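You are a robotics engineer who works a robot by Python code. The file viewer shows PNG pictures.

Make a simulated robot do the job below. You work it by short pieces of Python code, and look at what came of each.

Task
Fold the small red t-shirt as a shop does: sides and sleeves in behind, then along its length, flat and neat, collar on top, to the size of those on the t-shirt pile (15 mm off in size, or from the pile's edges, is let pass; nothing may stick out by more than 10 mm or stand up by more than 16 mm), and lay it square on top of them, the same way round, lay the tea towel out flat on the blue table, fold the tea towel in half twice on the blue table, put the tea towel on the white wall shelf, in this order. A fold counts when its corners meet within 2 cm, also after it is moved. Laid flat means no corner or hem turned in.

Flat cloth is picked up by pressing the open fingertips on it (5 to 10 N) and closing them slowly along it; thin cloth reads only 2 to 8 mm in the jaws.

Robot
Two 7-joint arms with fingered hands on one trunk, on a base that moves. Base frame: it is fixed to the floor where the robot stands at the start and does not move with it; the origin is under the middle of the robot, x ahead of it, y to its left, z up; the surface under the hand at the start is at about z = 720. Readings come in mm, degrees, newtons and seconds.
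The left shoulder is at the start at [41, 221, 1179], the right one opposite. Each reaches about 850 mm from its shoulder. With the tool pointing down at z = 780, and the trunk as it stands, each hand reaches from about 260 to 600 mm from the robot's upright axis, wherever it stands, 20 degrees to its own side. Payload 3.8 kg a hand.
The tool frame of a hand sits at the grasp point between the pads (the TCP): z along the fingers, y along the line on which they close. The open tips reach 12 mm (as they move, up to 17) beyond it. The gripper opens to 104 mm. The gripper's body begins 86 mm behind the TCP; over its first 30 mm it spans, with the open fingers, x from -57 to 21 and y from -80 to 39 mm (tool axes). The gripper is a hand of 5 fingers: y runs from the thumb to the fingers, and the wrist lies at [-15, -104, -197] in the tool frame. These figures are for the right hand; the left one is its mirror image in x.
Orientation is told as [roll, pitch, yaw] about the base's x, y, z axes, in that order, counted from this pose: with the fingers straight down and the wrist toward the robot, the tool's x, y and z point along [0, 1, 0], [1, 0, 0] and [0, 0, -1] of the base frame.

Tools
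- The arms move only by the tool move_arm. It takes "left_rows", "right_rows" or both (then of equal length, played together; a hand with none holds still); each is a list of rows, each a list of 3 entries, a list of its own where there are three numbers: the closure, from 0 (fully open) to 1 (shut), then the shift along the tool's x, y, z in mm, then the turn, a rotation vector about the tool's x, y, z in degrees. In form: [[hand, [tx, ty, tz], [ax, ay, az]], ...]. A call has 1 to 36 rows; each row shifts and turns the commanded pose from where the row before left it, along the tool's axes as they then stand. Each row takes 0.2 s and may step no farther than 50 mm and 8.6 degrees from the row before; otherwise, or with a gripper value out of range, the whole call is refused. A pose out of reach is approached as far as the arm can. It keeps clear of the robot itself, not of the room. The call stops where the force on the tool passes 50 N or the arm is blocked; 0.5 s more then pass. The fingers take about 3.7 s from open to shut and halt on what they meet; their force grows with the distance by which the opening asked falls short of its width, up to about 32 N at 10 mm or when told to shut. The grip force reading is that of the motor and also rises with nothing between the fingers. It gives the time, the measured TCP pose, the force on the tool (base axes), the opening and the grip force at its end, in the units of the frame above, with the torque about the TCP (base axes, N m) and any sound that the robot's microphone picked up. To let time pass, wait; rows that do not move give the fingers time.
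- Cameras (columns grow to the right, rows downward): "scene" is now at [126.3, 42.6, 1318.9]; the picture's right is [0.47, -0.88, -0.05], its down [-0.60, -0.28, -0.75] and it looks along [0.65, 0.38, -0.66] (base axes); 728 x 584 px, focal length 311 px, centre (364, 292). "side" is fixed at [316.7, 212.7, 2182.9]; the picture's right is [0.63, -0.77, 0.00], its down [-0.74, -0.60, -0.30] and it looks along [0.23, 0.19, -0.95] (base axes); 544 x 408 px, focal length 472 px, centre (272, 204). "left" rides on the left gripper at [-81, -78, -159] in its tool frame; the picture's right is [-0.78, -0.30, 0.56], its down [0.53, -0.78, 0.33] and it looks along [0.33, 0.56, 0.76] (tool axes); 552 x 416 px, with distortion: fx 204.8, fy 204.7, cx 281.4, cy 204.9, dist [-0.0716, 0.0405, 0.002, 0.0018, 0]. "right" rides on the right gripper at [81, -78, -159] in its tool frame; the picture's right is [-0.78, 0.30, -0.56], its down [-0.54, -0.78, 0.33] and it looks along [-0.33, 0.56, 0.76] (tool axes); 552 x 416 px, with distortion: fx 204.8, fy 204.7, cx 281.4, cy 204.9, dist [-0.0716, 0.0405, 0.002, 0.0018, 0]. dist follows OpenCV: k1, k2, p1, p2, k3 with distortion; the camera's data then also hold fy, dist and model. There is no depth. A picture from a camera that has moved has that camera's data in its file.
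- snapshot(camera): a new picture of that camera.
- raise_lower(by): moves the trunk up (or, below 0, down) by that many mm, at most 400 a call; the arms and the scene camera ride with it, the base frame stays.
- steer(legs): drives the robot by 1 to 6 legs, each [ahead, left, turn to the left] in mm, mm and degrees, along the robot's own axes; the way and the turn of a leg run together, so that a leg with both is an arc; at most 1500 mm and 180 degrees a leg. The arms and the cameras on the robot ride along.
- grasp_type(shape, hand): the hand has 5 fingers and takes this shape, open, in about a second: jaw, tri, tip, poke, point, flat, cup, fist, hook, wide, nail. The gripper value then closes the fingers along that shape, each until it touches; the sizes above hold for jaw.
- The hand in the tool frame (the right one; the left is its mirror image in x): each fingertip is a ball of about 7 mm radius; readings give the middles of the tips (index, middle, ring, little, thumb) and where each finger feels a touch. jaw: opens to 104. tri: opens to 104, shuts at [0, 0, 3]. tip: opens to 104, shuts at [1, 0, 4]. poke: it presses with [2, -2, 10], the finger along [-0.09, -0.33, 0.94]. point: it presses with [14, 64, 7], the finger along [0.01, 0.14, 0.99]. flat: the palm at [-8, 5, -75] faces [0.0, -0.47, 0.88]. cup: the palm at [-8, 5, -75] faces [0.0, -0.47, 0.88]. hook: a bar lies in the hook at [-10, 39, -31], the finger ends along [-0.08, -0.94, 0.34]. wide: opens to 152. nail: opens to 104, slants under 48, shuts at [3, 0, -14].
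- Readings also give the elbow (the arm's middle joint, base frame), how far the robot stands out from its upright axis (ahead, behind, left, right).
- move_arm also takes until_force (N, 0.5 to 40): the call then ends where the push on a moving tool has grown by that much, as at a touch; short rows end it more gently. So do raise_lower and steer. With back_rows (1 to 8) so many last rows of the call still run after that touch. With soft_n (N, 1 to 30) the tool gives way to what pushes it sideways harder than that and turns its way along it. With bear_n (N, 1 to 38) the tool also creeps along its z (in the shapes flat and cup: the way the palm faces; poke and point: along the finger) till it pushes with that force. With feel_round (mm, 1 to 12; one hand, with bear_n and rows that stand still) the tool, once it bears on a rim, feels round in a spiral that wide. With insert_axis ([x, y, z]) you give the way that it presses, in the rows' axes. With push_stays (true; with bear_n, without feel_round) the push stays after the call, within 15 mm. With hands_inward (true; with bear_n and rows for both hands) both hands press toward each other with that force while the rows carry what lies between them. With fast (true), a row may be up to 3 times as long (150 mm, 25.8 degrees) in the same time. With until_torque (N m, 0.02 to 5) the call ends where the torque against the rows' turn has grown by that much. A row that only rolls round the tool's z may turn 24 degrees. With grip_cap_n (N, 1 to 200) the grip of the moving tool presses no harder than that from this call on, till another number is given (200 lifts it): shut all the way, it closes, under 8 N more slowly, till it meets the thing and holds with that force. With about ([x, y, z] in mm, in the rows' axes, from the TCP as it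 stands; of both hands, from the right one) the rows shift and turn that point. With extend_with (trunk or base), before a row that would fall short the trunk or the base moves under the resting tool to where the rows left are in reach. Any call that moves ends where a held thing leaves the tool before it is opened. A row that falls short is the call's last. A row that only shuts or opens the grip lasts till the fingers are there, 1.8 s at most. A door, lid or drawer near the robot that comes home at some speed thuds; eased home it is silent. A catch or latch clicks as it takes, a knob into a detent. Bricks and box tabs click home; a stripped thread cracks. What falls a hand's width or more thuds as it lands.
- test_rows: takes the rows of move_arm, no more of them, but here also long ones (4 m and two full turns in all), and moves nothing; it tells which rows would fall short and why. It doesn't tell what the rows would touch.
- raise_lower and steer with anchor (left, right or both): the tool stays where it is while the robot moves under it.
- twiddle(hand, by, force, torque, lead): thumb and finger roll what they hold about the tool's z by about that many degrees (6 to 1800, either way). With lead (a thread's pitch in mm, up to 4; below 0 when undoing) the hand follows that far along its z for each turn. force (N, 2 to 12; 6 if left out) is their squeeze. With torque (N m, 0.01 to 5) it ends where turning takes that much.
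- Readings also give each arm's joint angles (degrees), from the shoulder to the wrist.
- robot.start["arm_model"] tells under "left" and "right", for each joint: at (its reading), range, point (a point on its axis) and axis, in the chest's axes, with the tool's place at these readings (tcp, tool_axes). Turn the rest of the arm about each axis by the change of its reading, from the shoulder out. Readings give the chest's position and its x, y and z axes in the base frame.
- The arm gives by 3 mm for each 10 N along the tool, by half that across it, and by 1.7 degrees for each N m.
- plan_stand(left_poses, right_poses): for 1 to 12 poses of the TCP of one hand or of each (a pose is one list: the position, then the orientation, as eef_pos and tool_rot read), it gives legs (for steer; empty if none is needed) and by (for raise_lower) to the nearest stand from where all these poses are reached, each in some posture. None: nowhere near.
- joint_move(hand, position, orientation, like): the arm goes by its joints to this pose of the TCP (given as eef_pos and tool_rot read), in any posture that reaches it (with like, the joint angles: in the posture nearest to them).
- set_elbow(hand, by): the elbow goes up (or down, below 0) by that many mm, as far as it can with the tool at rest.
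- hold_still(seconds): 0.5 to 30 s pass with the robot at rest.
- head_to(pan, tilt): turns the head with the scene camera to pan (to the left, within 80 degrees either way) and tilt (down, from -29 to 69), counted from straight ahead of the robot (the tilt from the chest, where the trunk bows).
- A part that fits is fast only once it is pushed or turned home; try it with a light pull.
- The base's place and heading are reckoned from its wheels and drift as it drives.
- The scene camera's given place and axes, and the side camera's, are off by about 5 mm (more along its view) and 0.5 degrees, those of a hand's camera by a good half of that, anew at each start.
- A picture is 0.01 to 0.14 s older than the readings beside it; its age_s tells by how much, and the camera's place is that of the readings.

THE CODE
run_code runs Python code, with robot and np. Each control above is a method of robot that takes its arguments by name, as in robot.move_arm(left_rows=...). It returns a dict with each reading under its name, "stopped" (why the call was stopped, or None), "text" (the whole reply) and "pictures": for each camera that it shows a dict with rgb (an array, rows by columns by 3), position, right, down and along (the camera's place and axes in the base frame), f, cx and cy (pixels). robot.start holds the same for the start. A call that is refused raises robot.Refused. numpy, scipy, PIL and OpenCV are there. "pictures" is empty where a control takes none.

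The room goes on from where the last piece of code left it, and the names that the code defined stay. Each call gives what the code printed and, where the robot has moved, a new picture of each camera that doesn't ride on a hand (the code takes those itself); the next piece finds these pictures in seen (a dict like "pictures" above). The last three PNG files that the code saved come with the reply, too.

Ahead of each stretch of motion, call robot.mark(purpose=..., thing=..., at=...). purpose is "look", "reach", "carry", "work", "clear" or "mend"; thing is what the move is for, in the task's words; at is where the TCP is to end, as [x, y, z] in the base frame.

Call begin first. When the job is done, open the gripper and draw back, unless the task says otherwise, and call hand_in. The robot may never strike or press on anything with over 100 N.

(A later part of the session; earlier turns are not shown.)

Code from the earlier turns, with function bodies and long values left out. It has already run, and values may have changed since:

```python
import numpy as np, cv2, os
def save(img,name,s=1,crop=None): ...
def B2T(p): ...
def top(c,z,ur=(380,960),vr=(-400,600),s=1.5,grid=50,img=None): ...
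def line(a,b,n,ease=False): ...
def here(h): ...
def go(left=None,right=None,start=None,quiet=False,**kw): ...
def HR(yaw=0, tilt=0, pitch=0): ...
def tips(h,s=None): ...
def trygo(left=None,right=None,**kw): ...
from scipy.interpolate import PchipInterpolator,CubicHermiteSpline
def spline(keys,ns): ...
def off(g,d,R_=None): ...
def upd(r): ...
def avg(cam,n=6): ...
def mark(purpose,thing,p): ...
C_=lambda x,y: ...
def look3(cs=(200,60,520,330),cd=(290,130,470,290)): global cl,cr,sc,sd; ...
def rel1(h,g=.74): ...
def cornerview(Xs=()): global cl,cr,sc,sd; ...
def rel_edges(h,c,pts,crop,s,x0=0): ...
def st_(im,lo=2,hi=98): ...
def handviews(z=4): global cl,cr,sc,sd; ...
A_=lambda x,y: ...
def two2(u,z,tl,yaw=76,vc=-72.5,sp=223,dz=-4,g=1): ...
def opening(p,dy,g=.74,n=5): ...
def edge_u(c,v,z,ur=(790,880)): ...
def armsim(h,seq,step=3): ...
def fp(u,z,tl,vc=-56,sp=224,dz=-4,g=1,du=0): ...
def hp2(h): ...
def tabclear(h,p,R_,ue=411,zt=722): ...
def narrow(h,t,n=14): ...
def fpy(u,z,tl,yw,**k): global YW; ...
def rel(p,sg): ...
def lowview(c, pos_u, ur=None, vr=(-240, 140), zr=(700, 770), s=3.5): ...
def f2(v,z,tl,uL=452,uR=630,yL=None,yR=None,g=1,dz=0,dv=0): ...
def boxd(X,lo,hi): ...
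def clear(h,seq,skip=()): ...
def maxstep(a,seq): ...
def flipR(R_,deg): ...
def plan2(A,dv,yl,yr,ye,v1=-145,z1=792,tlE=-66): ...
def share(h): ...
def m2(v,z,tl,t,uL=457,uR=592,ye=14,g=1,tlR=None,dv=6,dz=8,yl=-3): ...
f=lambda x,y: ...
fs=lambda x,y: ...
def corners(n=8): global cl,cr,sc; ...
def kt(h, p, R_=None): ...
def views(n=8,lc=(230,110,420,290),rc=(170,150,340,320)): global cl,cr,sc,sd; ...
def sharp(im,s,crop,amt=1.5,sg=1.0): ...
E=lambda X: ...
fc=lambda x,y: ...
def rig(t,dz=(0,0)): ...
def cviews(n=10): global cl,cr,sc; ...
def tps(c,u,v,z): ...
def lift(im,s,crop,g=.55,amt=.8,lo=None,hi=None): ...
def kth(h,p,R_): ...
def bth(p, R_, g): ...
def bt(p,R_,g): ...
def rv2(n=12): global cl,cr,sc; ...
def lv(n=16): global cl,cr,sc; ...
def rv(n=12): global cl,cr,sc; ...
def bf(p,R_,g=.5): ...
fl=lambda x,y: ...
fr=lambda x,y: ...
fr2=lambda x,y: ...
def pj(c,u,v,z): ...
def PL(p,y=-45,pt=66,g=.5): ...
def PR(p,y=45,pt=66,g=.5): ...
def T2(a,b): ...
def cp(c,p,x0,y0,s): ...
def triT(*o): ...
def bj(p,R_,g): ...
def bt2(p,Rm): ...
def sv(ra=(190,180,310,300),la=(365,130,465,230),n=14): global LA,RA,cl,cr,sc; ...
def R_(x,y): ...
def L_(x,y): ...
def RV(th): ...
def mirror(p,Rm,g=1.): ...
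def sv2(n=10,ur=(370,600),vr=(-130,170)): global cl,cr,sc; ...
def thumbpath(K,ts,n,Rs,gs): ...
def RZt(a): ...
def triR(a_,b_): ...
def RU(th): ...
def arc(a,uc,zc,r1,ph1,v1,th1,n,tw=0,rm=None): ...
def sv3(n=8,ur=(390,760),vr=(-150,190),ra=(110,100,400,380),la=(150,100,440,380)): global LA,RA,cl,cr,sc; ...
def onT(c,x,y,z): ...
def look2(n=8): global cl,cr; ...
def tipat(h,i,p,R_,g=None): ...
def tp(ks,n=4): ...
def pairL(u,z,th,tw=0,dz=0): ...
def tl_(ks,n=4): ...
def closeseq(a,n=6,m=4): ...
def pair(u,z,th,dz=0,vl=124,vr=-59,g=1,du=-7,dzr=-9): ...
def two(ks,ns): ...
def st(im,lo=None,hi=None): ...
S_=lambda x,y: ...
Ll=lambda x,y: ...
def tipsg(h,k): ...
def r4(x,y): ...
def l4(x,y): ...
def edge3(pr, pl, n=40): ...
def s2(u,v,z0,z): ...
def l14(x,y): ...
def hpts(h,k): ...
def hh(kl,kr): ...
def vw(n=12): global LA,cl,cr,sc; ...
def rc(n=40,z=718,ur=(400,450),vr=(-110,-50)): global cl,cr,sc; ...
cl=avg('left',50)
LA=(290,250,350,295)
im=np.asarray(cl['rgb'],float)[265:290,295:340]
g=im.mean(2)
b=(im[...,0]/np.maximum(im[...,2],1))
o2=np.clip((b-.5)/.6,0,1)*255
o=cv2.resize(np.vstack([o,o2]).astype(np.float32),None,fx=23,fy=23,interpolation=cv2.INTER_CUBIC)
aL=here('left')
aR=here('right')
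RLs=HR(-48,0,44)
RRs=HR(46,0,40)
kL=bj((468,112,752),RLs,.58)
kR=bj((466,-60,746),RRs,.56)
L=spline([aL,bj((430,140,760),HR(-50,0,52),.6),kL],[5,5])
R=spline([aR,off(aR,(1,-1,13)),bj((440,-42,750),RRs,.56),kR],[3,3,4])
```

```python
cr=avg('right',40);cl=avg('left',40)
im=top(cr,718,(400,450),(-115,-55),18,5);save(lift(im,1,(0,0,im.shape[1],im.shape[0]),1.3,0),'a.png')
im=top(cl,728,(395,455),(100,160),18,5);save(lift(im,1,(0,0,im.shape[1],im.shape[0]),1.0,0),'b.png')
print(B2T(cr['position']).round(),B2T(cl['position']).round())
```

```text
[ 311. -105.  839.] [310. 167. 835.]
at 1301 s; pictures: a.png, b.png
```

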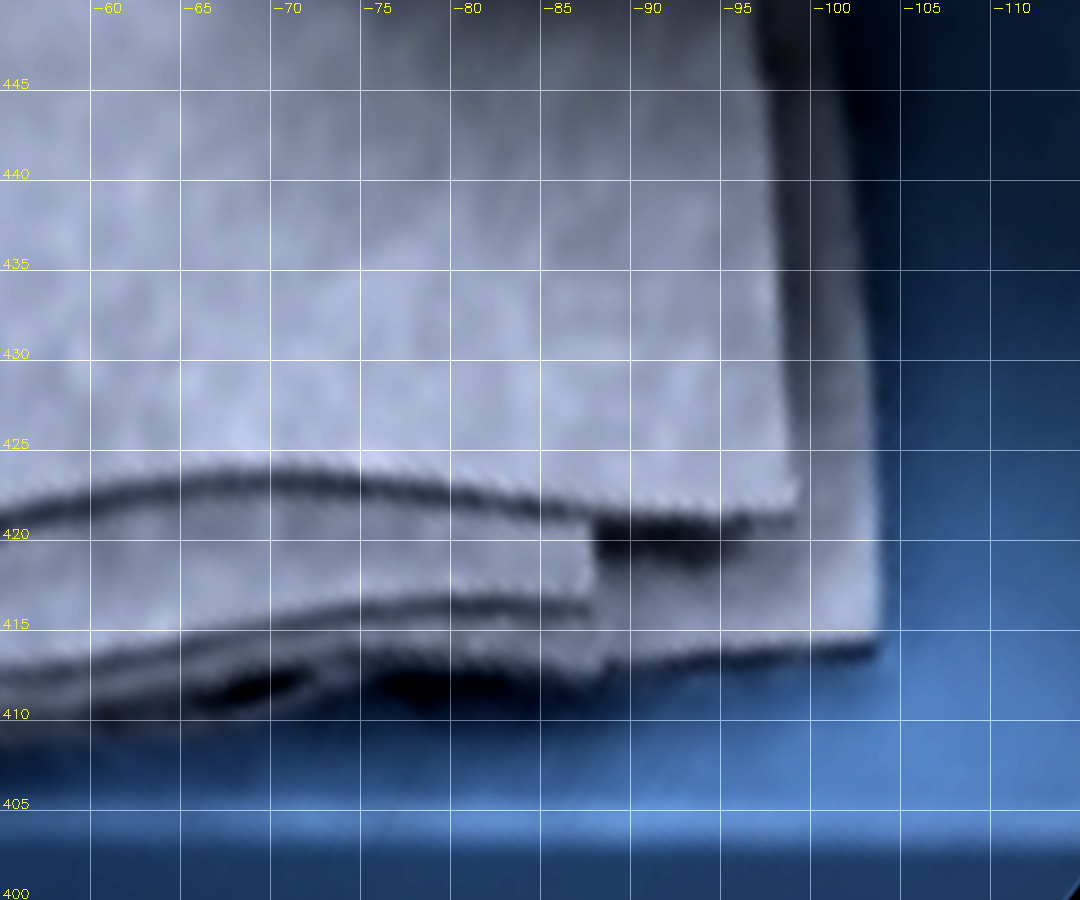

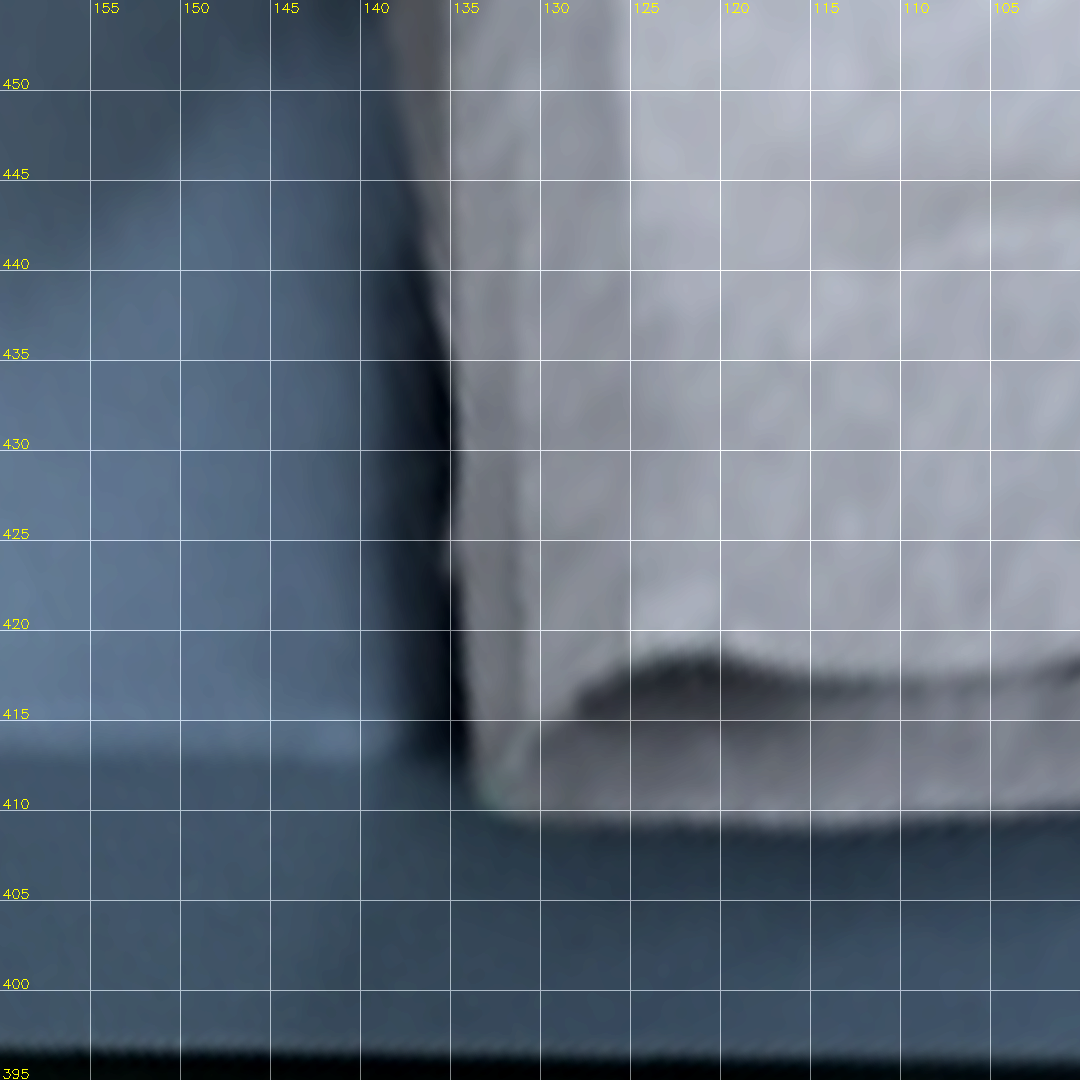

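```python
upd(robot.hold_still(seconds=1.0))
aL=here('left');aR=here('right')
l1=tipat('left',4,(468,112,737),aL[1]);r1=tipat('right',4,(466,-60,727),aR[1])
mark('work','tea towel',r1[0]+[-33,0,-1])
go(line(aL,l1,4,True),line(aR,r1,4,True),quiet=True)
go([l1]*4,[r1]*4,bear_n=3);print(tips('left')[4].round(1),tips('right')[4].round(1))
```

```text
t 1304.8 stopped None
  left T [482.7  95.3 756.7] rpyT [ -0.5 -44.2 -47.7] F [ 0.7 -1.5  1.4] w 42.5 gf 0.0 q [ 40.  55. -92. 104.  77.  30. -30.] elb [ 227.  493. 1025.]
  right T [481.7 -44.6 748.2] rpyT [ -0.2 -39.8  45.9] F [-0.3  0.   1.1] w 46.4 gf 0.1 q [  4.  55. -48. 107.  40.  13.  -5.] elb [ 142. -399.  999.]
[470.1 109.6 734.5] [466.1 -61.  726.8]
at 1305 s; pictures: scene, side
```

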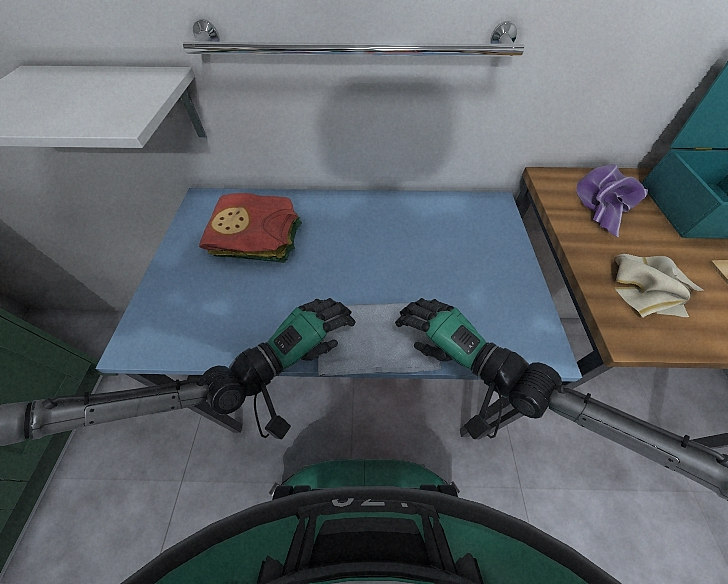

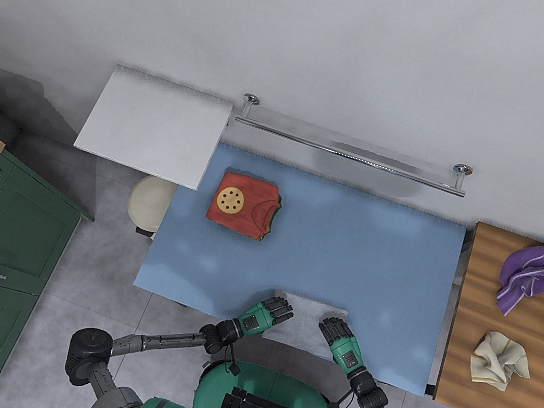

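```python
aL=here('left');aR=here('right')
l1=off(aL,(0,0,-1.5));r1=off(aR,(0,0,-1.5))
go([l1]*3+line(l1,off(l1,(-29,0,0)),9,True),[r1]*3+line(r1,off(r1,(-33,0,0)),9,True),bear_n=3)
print(tips('left')[4].round(1),tips('right')[4].round(1))
sv3(10,(360,590),(-130,180))
```

```text
t 1307.7 stopped None
  left T [459.   91.8 753.6] rpyT [  0.4 -44.2 -48.2] F [ 3.3 -1.8 11.4] w 42.5 gf 0.1 q [ 36.  56. -91. 107.  78.  31. -35.] elb [ 215.  495. 1022.]
  right T [452.  -41.2 746.1] rpyT [ -0.4 -40.   46.1] F [ 1.4 -0.1  8.9] w 45.6 gf 0.0 q [ -4.  55. -45. 110.  40.  14.  -9.] elb [ 119. -399. 1000.]
[446.6 104.6 731.9] [438.  -56.4 725.4]
at 1308 s; pictures: scene, side, a.png, b.png, c.png
```

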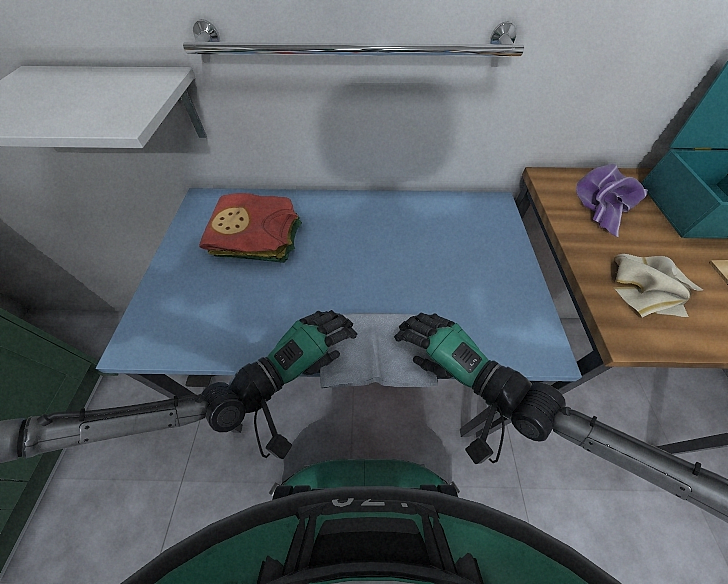

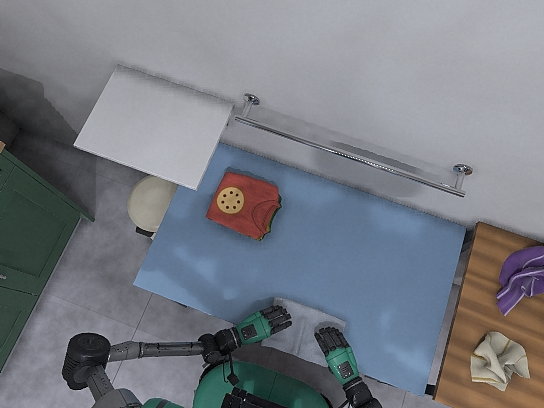

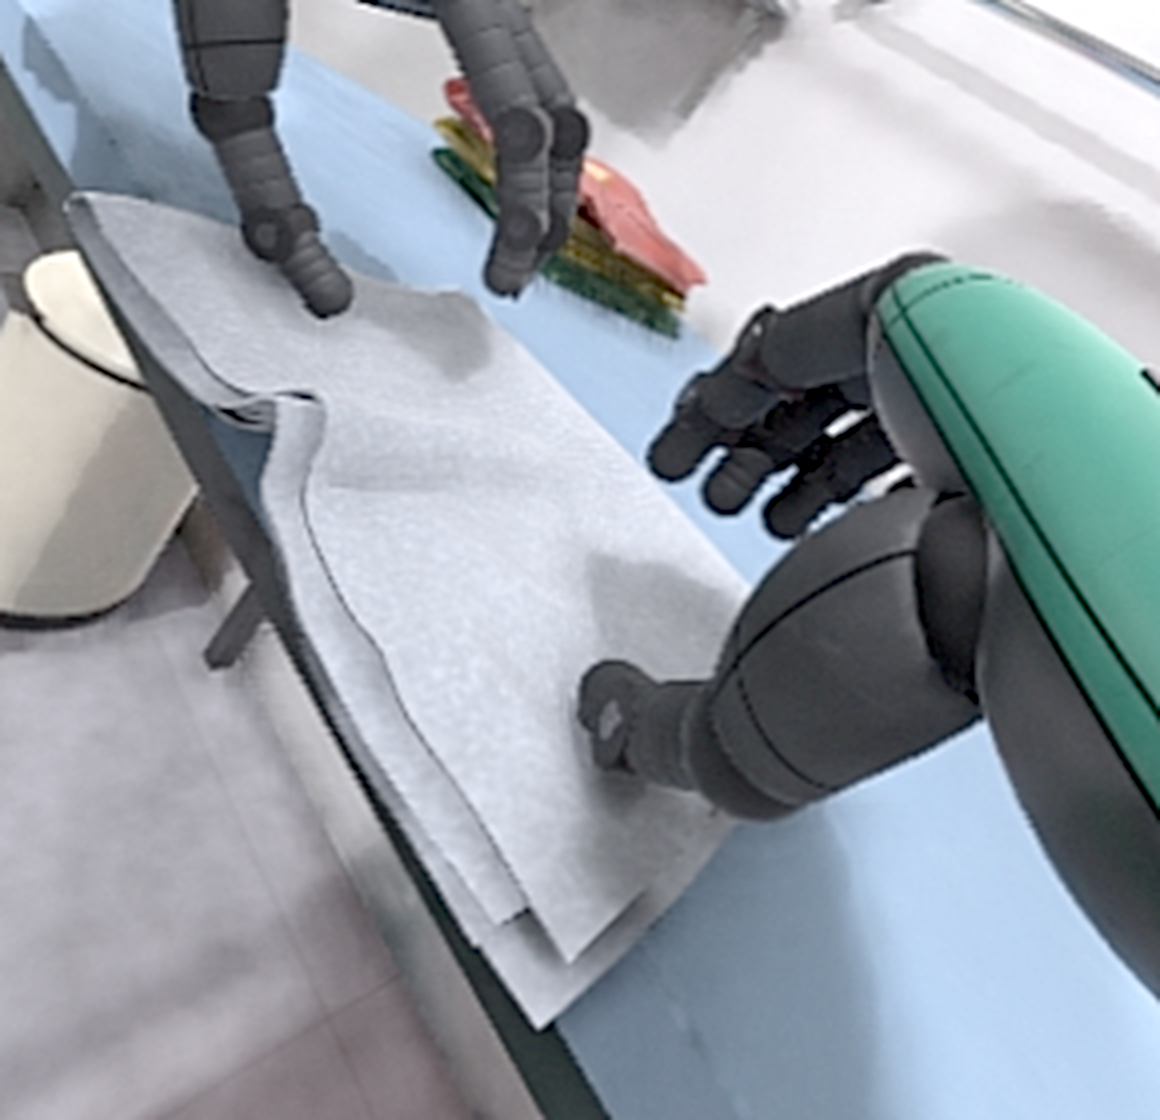

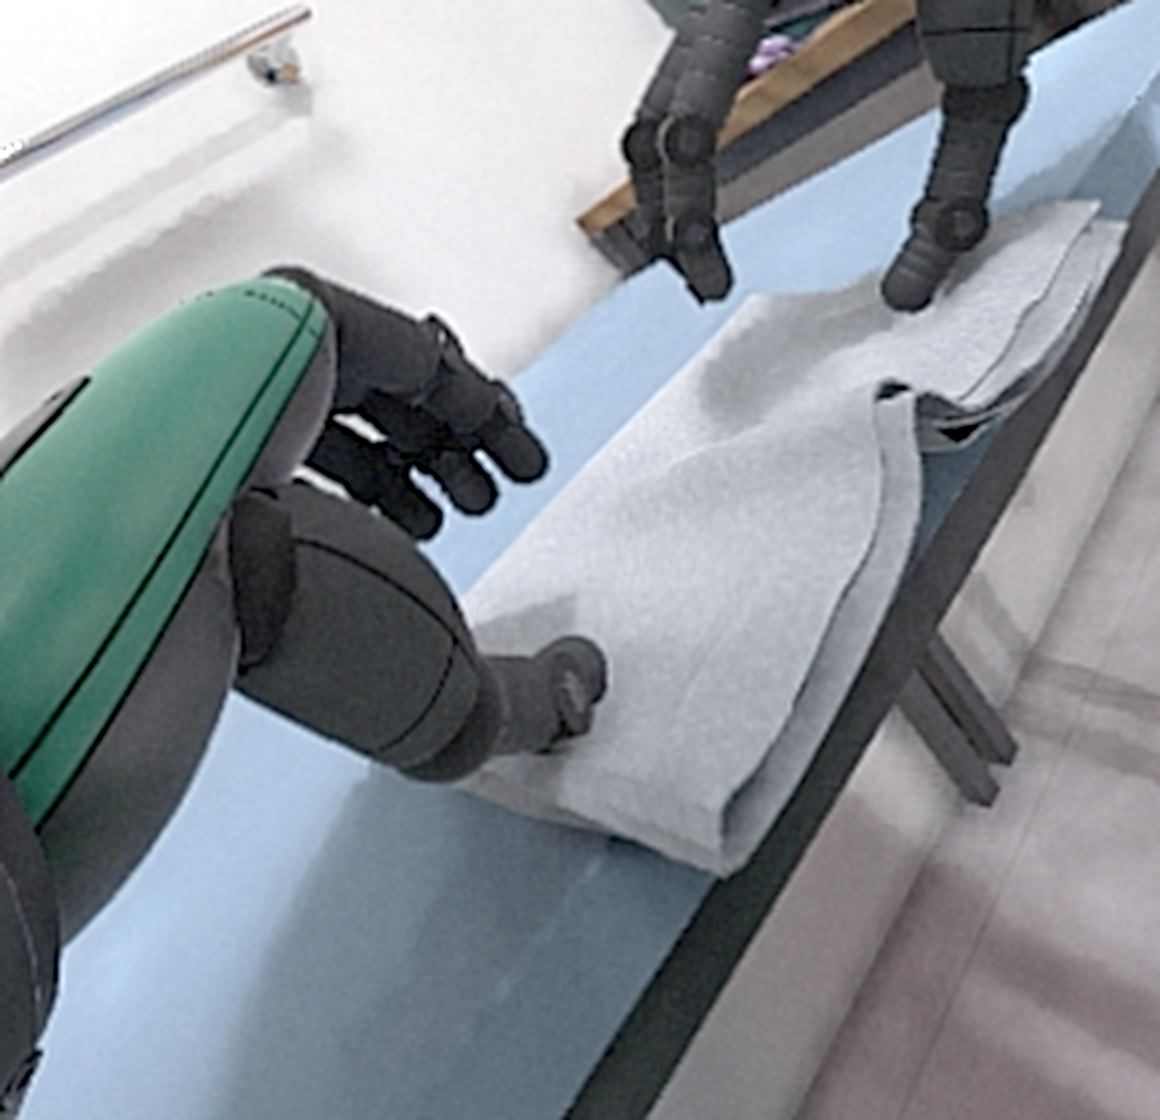

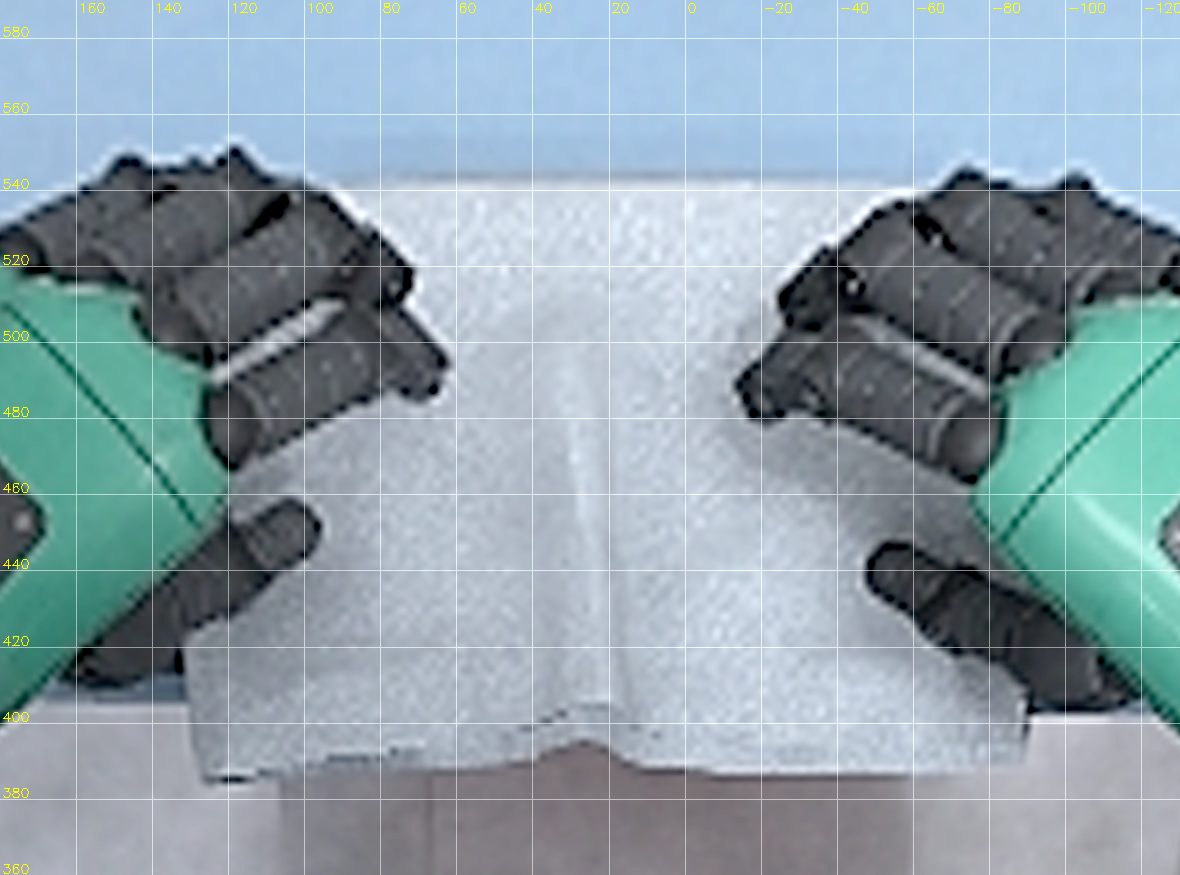

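```python
aL=here('left');aR=here('right')
l1=off(aL,(0,0,1.2));r1=off(aR,(0,0,1.0))
go([l1]+line(l1,off(l1,(-6,6.5,0)),5,True),[r1]+line(r1,off(r1,(-4,-4.5,0)),5,True))
print(tips('left')[4].round(1),tips('right')[4].round(1))
sv3(10,(360,590),(-130,180))
```

```text
t 1309.5 stopped None
  left T [452.5  97.2 756.3] rpyT [  0.2 -44.3 -48.1] F [ 3.  -3.5 12. ] w 44.5 gf 0.1 q [ 36.  57. -91. 108.  78.  31. -34.] elb [ 211.  500. 1027.]
  right T [447.3 -45.8 747.5] rpyT [ -0.2 -40.   45.9] F [ 0.8  1.9 10. ] w 46.4 gf 0.1 q [ -5.  56. -44. 111.  41.  14.  -9.] elb [ 116. -403. 1004.]
[439.  110.7 732.8] [432.4 -61.2 725. ]
at 1310 s; pictures: scene, side, a.png, b.png, c.png
```

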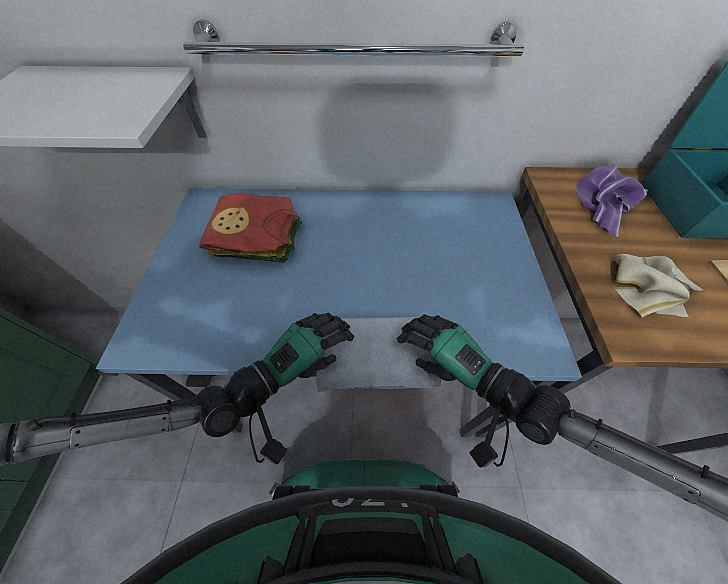

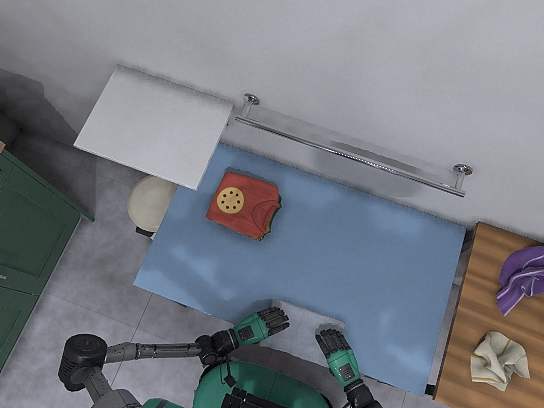

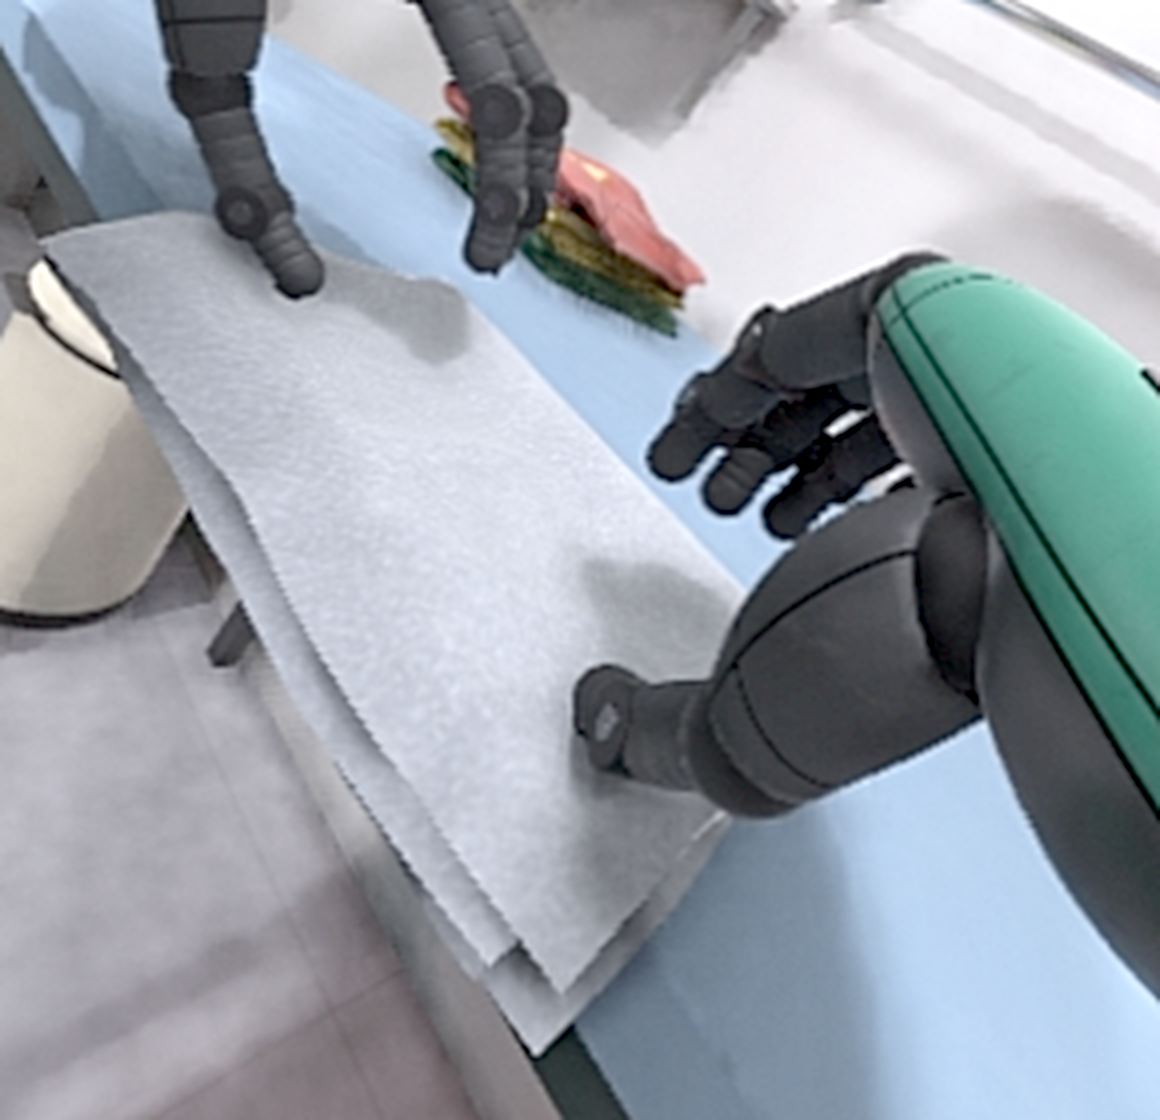

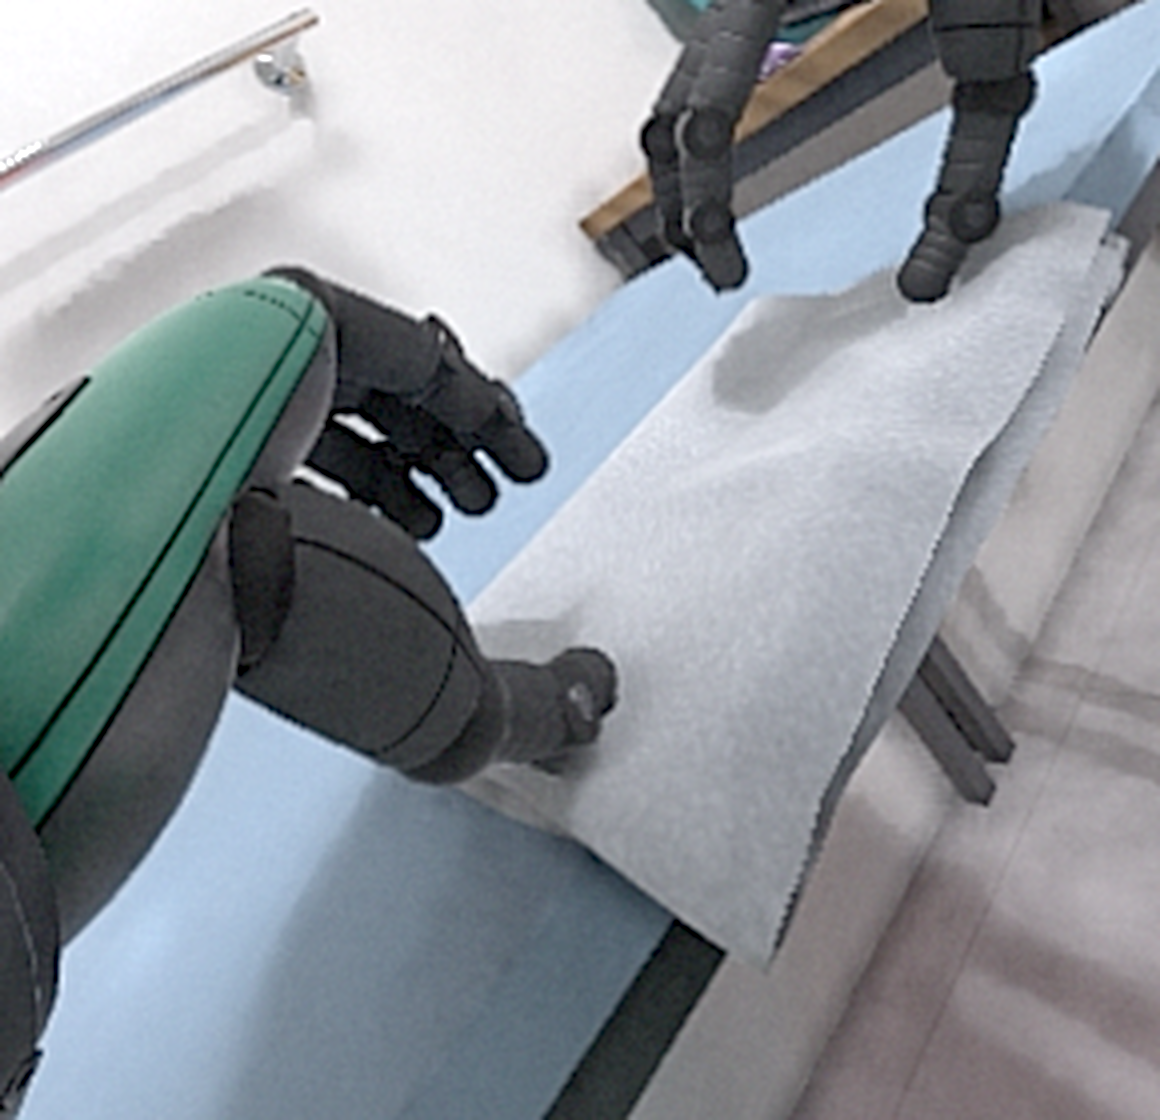

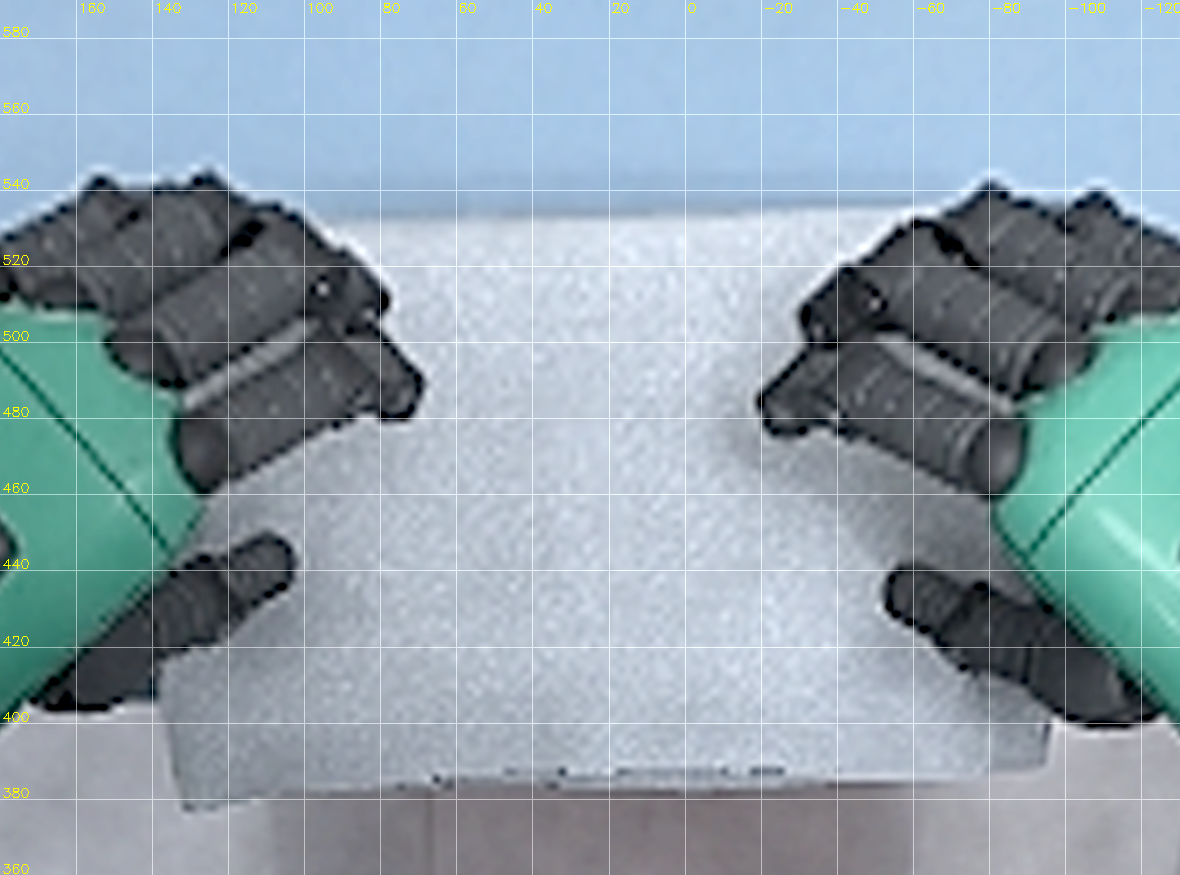

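```python
aL=here('left');aR=here('right');RLg=HR(-50,0,66);RRg=HR(46,0,66)
kL=bj((383,168,696),RLg,.4);kR=bj((377,-128,690),RRg,.4)
L=spline([aL,off(aL,(0,0,16)),bj((405,150,752),HR(-49,0,55),.5),bj((385,168,725),HR(-50,0,63),.42),kL],[3,4,3,3])
R=spline([aR,off(aR,(0,0,16)),bj((398,-108,745),HR(46,0,53),.5),bj((379,-128,718),HR(46,0,62),.42),kR],[3,4,3,3])
print(clear('left',L[3:]),clear('right',R[3:]))
mark('reach','tea towel',bj((397,-64,717),RRg,1)[0])
r=trygo(L,R)
if r: sv3(10,(360,590),(-130,180))
```

```text
{'table': (13, 9, 1)} {'table': (14, 9, 0)}
t 1312.7 stopped None
  left T [390.1 158.3 727.4] rpyT [ -0.  -65.8 -50. ] F [ 1.1 -2.2  1.1] w 63.2 gf 0.1 q [  30.   53. -100.   86.   51.   72.  -13.] elb [ 195.  487. 1000.]
  right T [ 386.1 -119.1  721.6] rpyT [  0.3 -66.1  46.1] F [-0.2  0.2  0.2] w 62.0 gf 0.0 q [ -7.  52. -52.  82.  25.  68.   4.] elb [ 103. -389.  988.]
at 1313 s; pictures: scene, side, a.png, b.png, c.png
```

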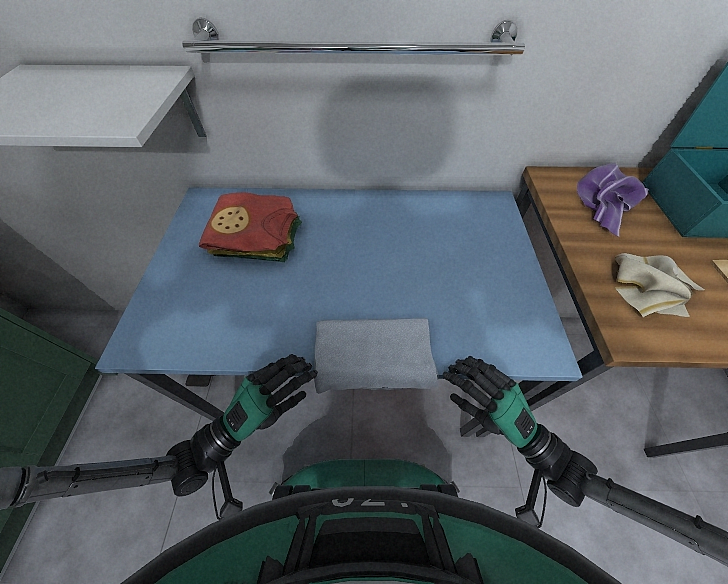

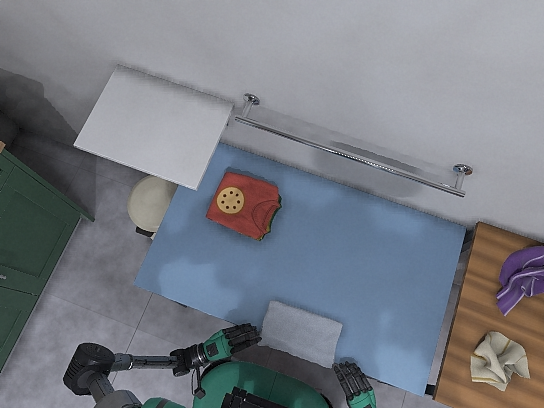

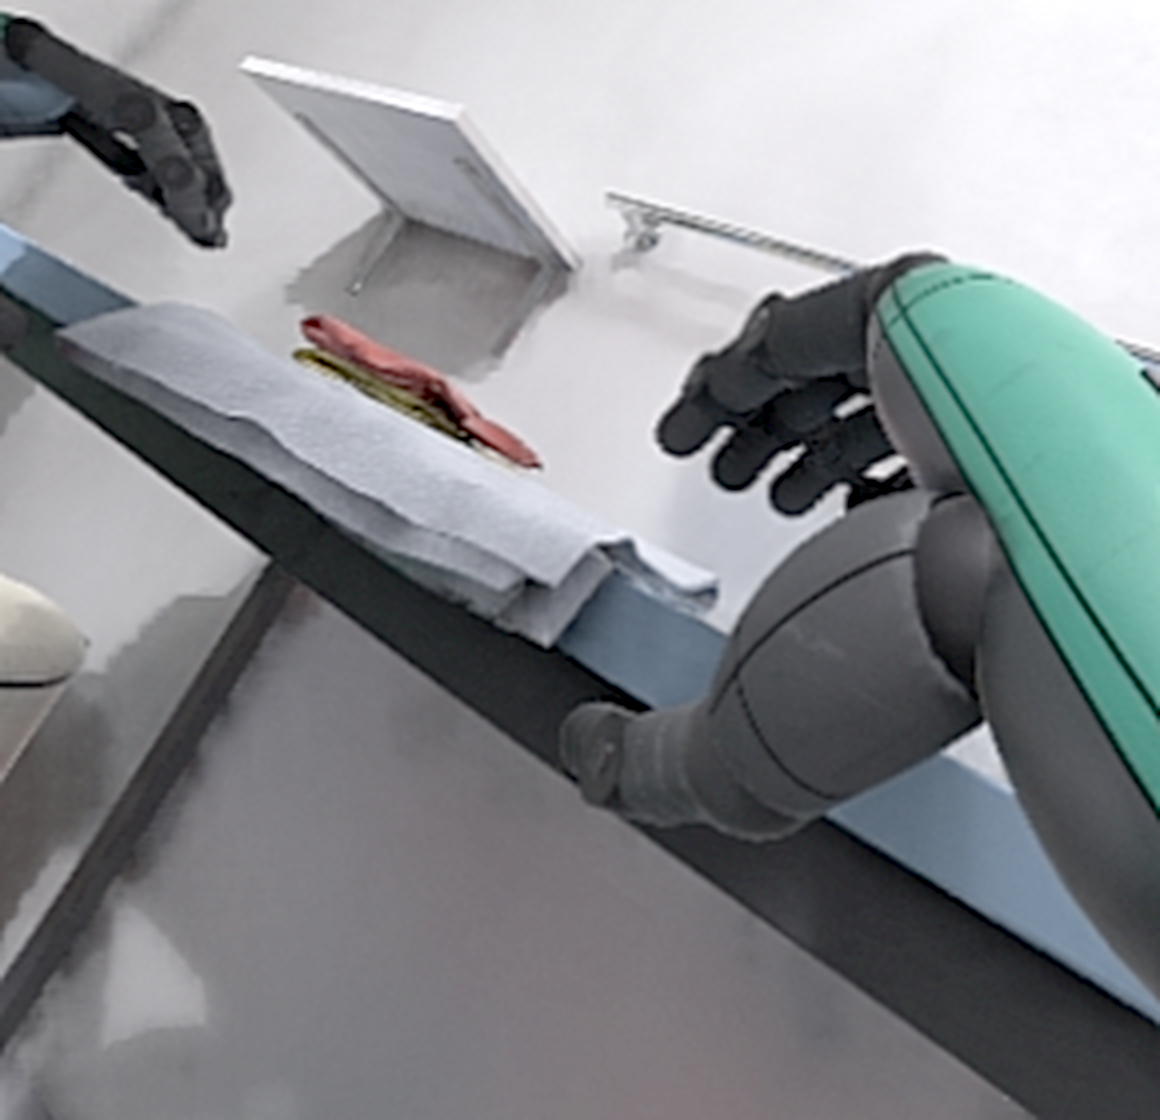

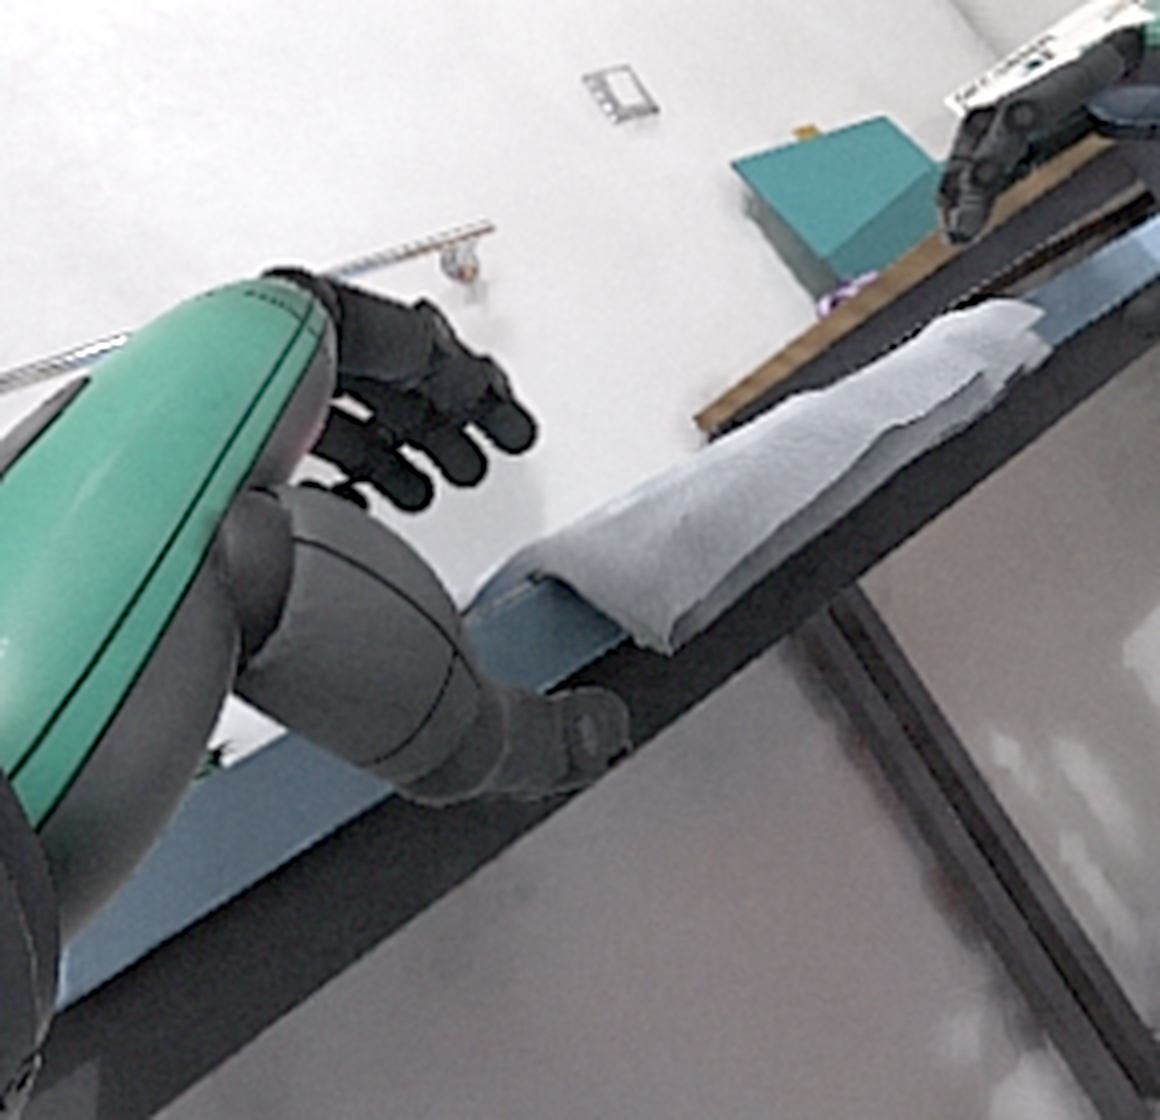

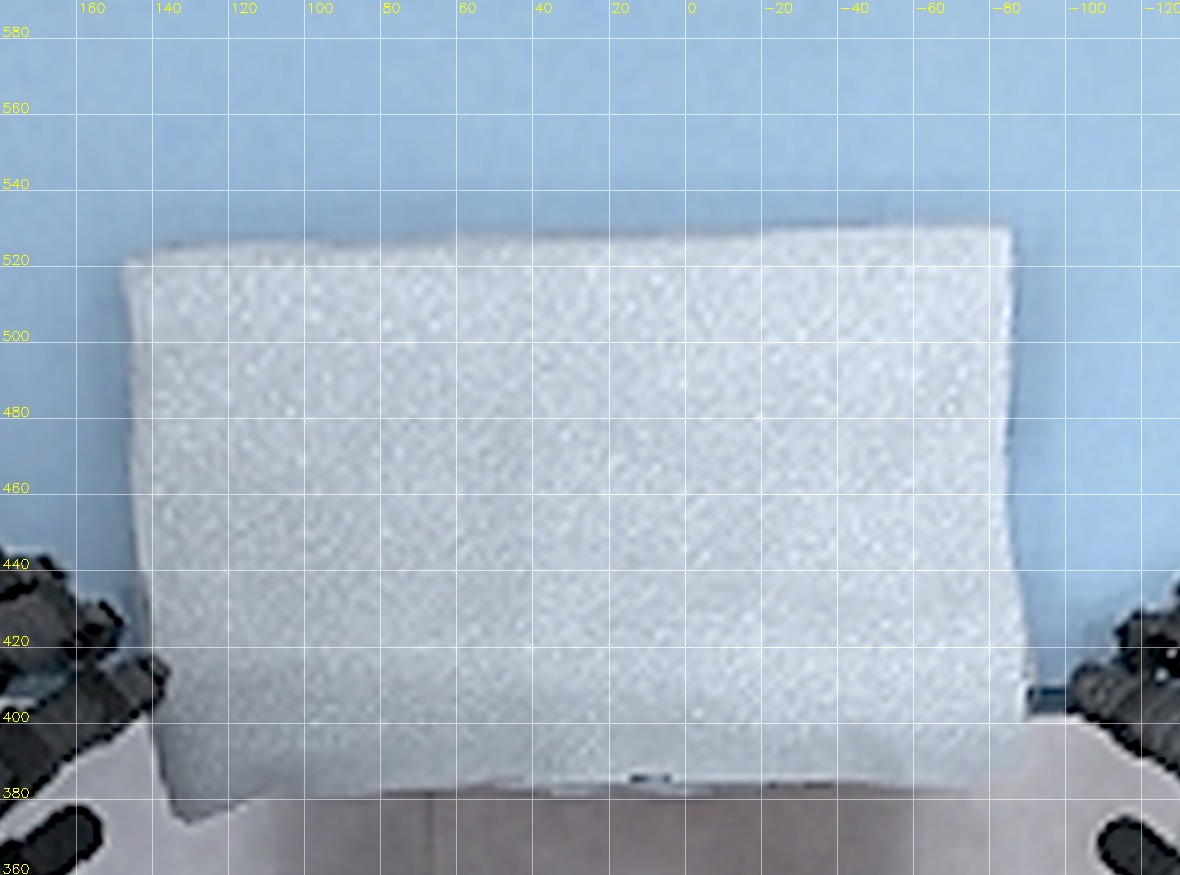

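```python
tl=tips('left')[4];tr=tips('right')[4]
KL=[tl,(389,152,683),(403,121,682),(404.5,117,701),(404.5,117,725)]
KR=[tr,(384,-104,680),(396,-65,680),(397,-60.5,696),(397,-60,717)]
ts=[0,.22,.5,.72,1]
def tpath(K,ts,n,R_,gs):
    f=PchipInterpolator(ts,np.array(K,float),axis=0)
    return [bj(f(i/n),R_,round(float(np.interp(i/n,*gs)),3)) for i in range(1,n+1)]
L=tpath(KL,ts,16,RLg,([0,.62,1],[.4,.4,.74]));R=tpath(KR,ts,16,RRg,([0,.62,1],[.4,.4,.74]))
print([tipsg('left',k)[:4,2].min().round() for k in L]);print([tipsg('right',k)[:4,2].min().round() for k in R])
r=trygo(L,R)
if r:
    print(tips('left')[4].round(1),tips('right')[4].round(1));sv3(10,(360,590),(-130,180))
```

```text
[np.float64(757.0), np.float64(755.0), np.float64(753.0), np.float64(752.0), np.float64(752.0), np.float64(752.0), np.float64(752.0), np.float64(752.0), np.float64(754.0), np.float64(760.0), np.float64(762.0), np.float64(762.0), np.float64(762.0), np.float64(762.0), np.float64(762.0), np.float64(762.0)]
[np.float64(752.0), np.float64(751.0), np.float64(750.0), np.float64(750.0), np.float64(750.0), np.float64(750.0), np.float64(750.0), np.float64(750.0), np.float64(752.0), np.float64(756.0), np.float64(757.0), np.float64(757.0), np.float64(756.0), np.float64(755.0), np.float64(755.0), np.float64(754.0)]
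t 1316.4 stopped None
  left T [408.4 113.1 744.5] rpyT [ -0.9 -66.1 -49.2] F [ 1.2 -2.5  0.7] w 29.2 gf 0.0 q [ 30.  50. -97.  90.  53.  65. -16.] elb [202. 477. 992.]
  right T [401.1 -55.7 736.8] rpyT [  0.6 -66.   45.4] F [-0.3 -0.1  0.5] w 28.1 gf 0.0 q [ -6.  48. -51.  89.  25.  58.  -0.] elb [ 101. -373.  972.]
[404.5 117.4 724.8] [396.3 -60.3 715.5]
at 1317 s; pictures: scene, side, a.png, b.png, c.png
```

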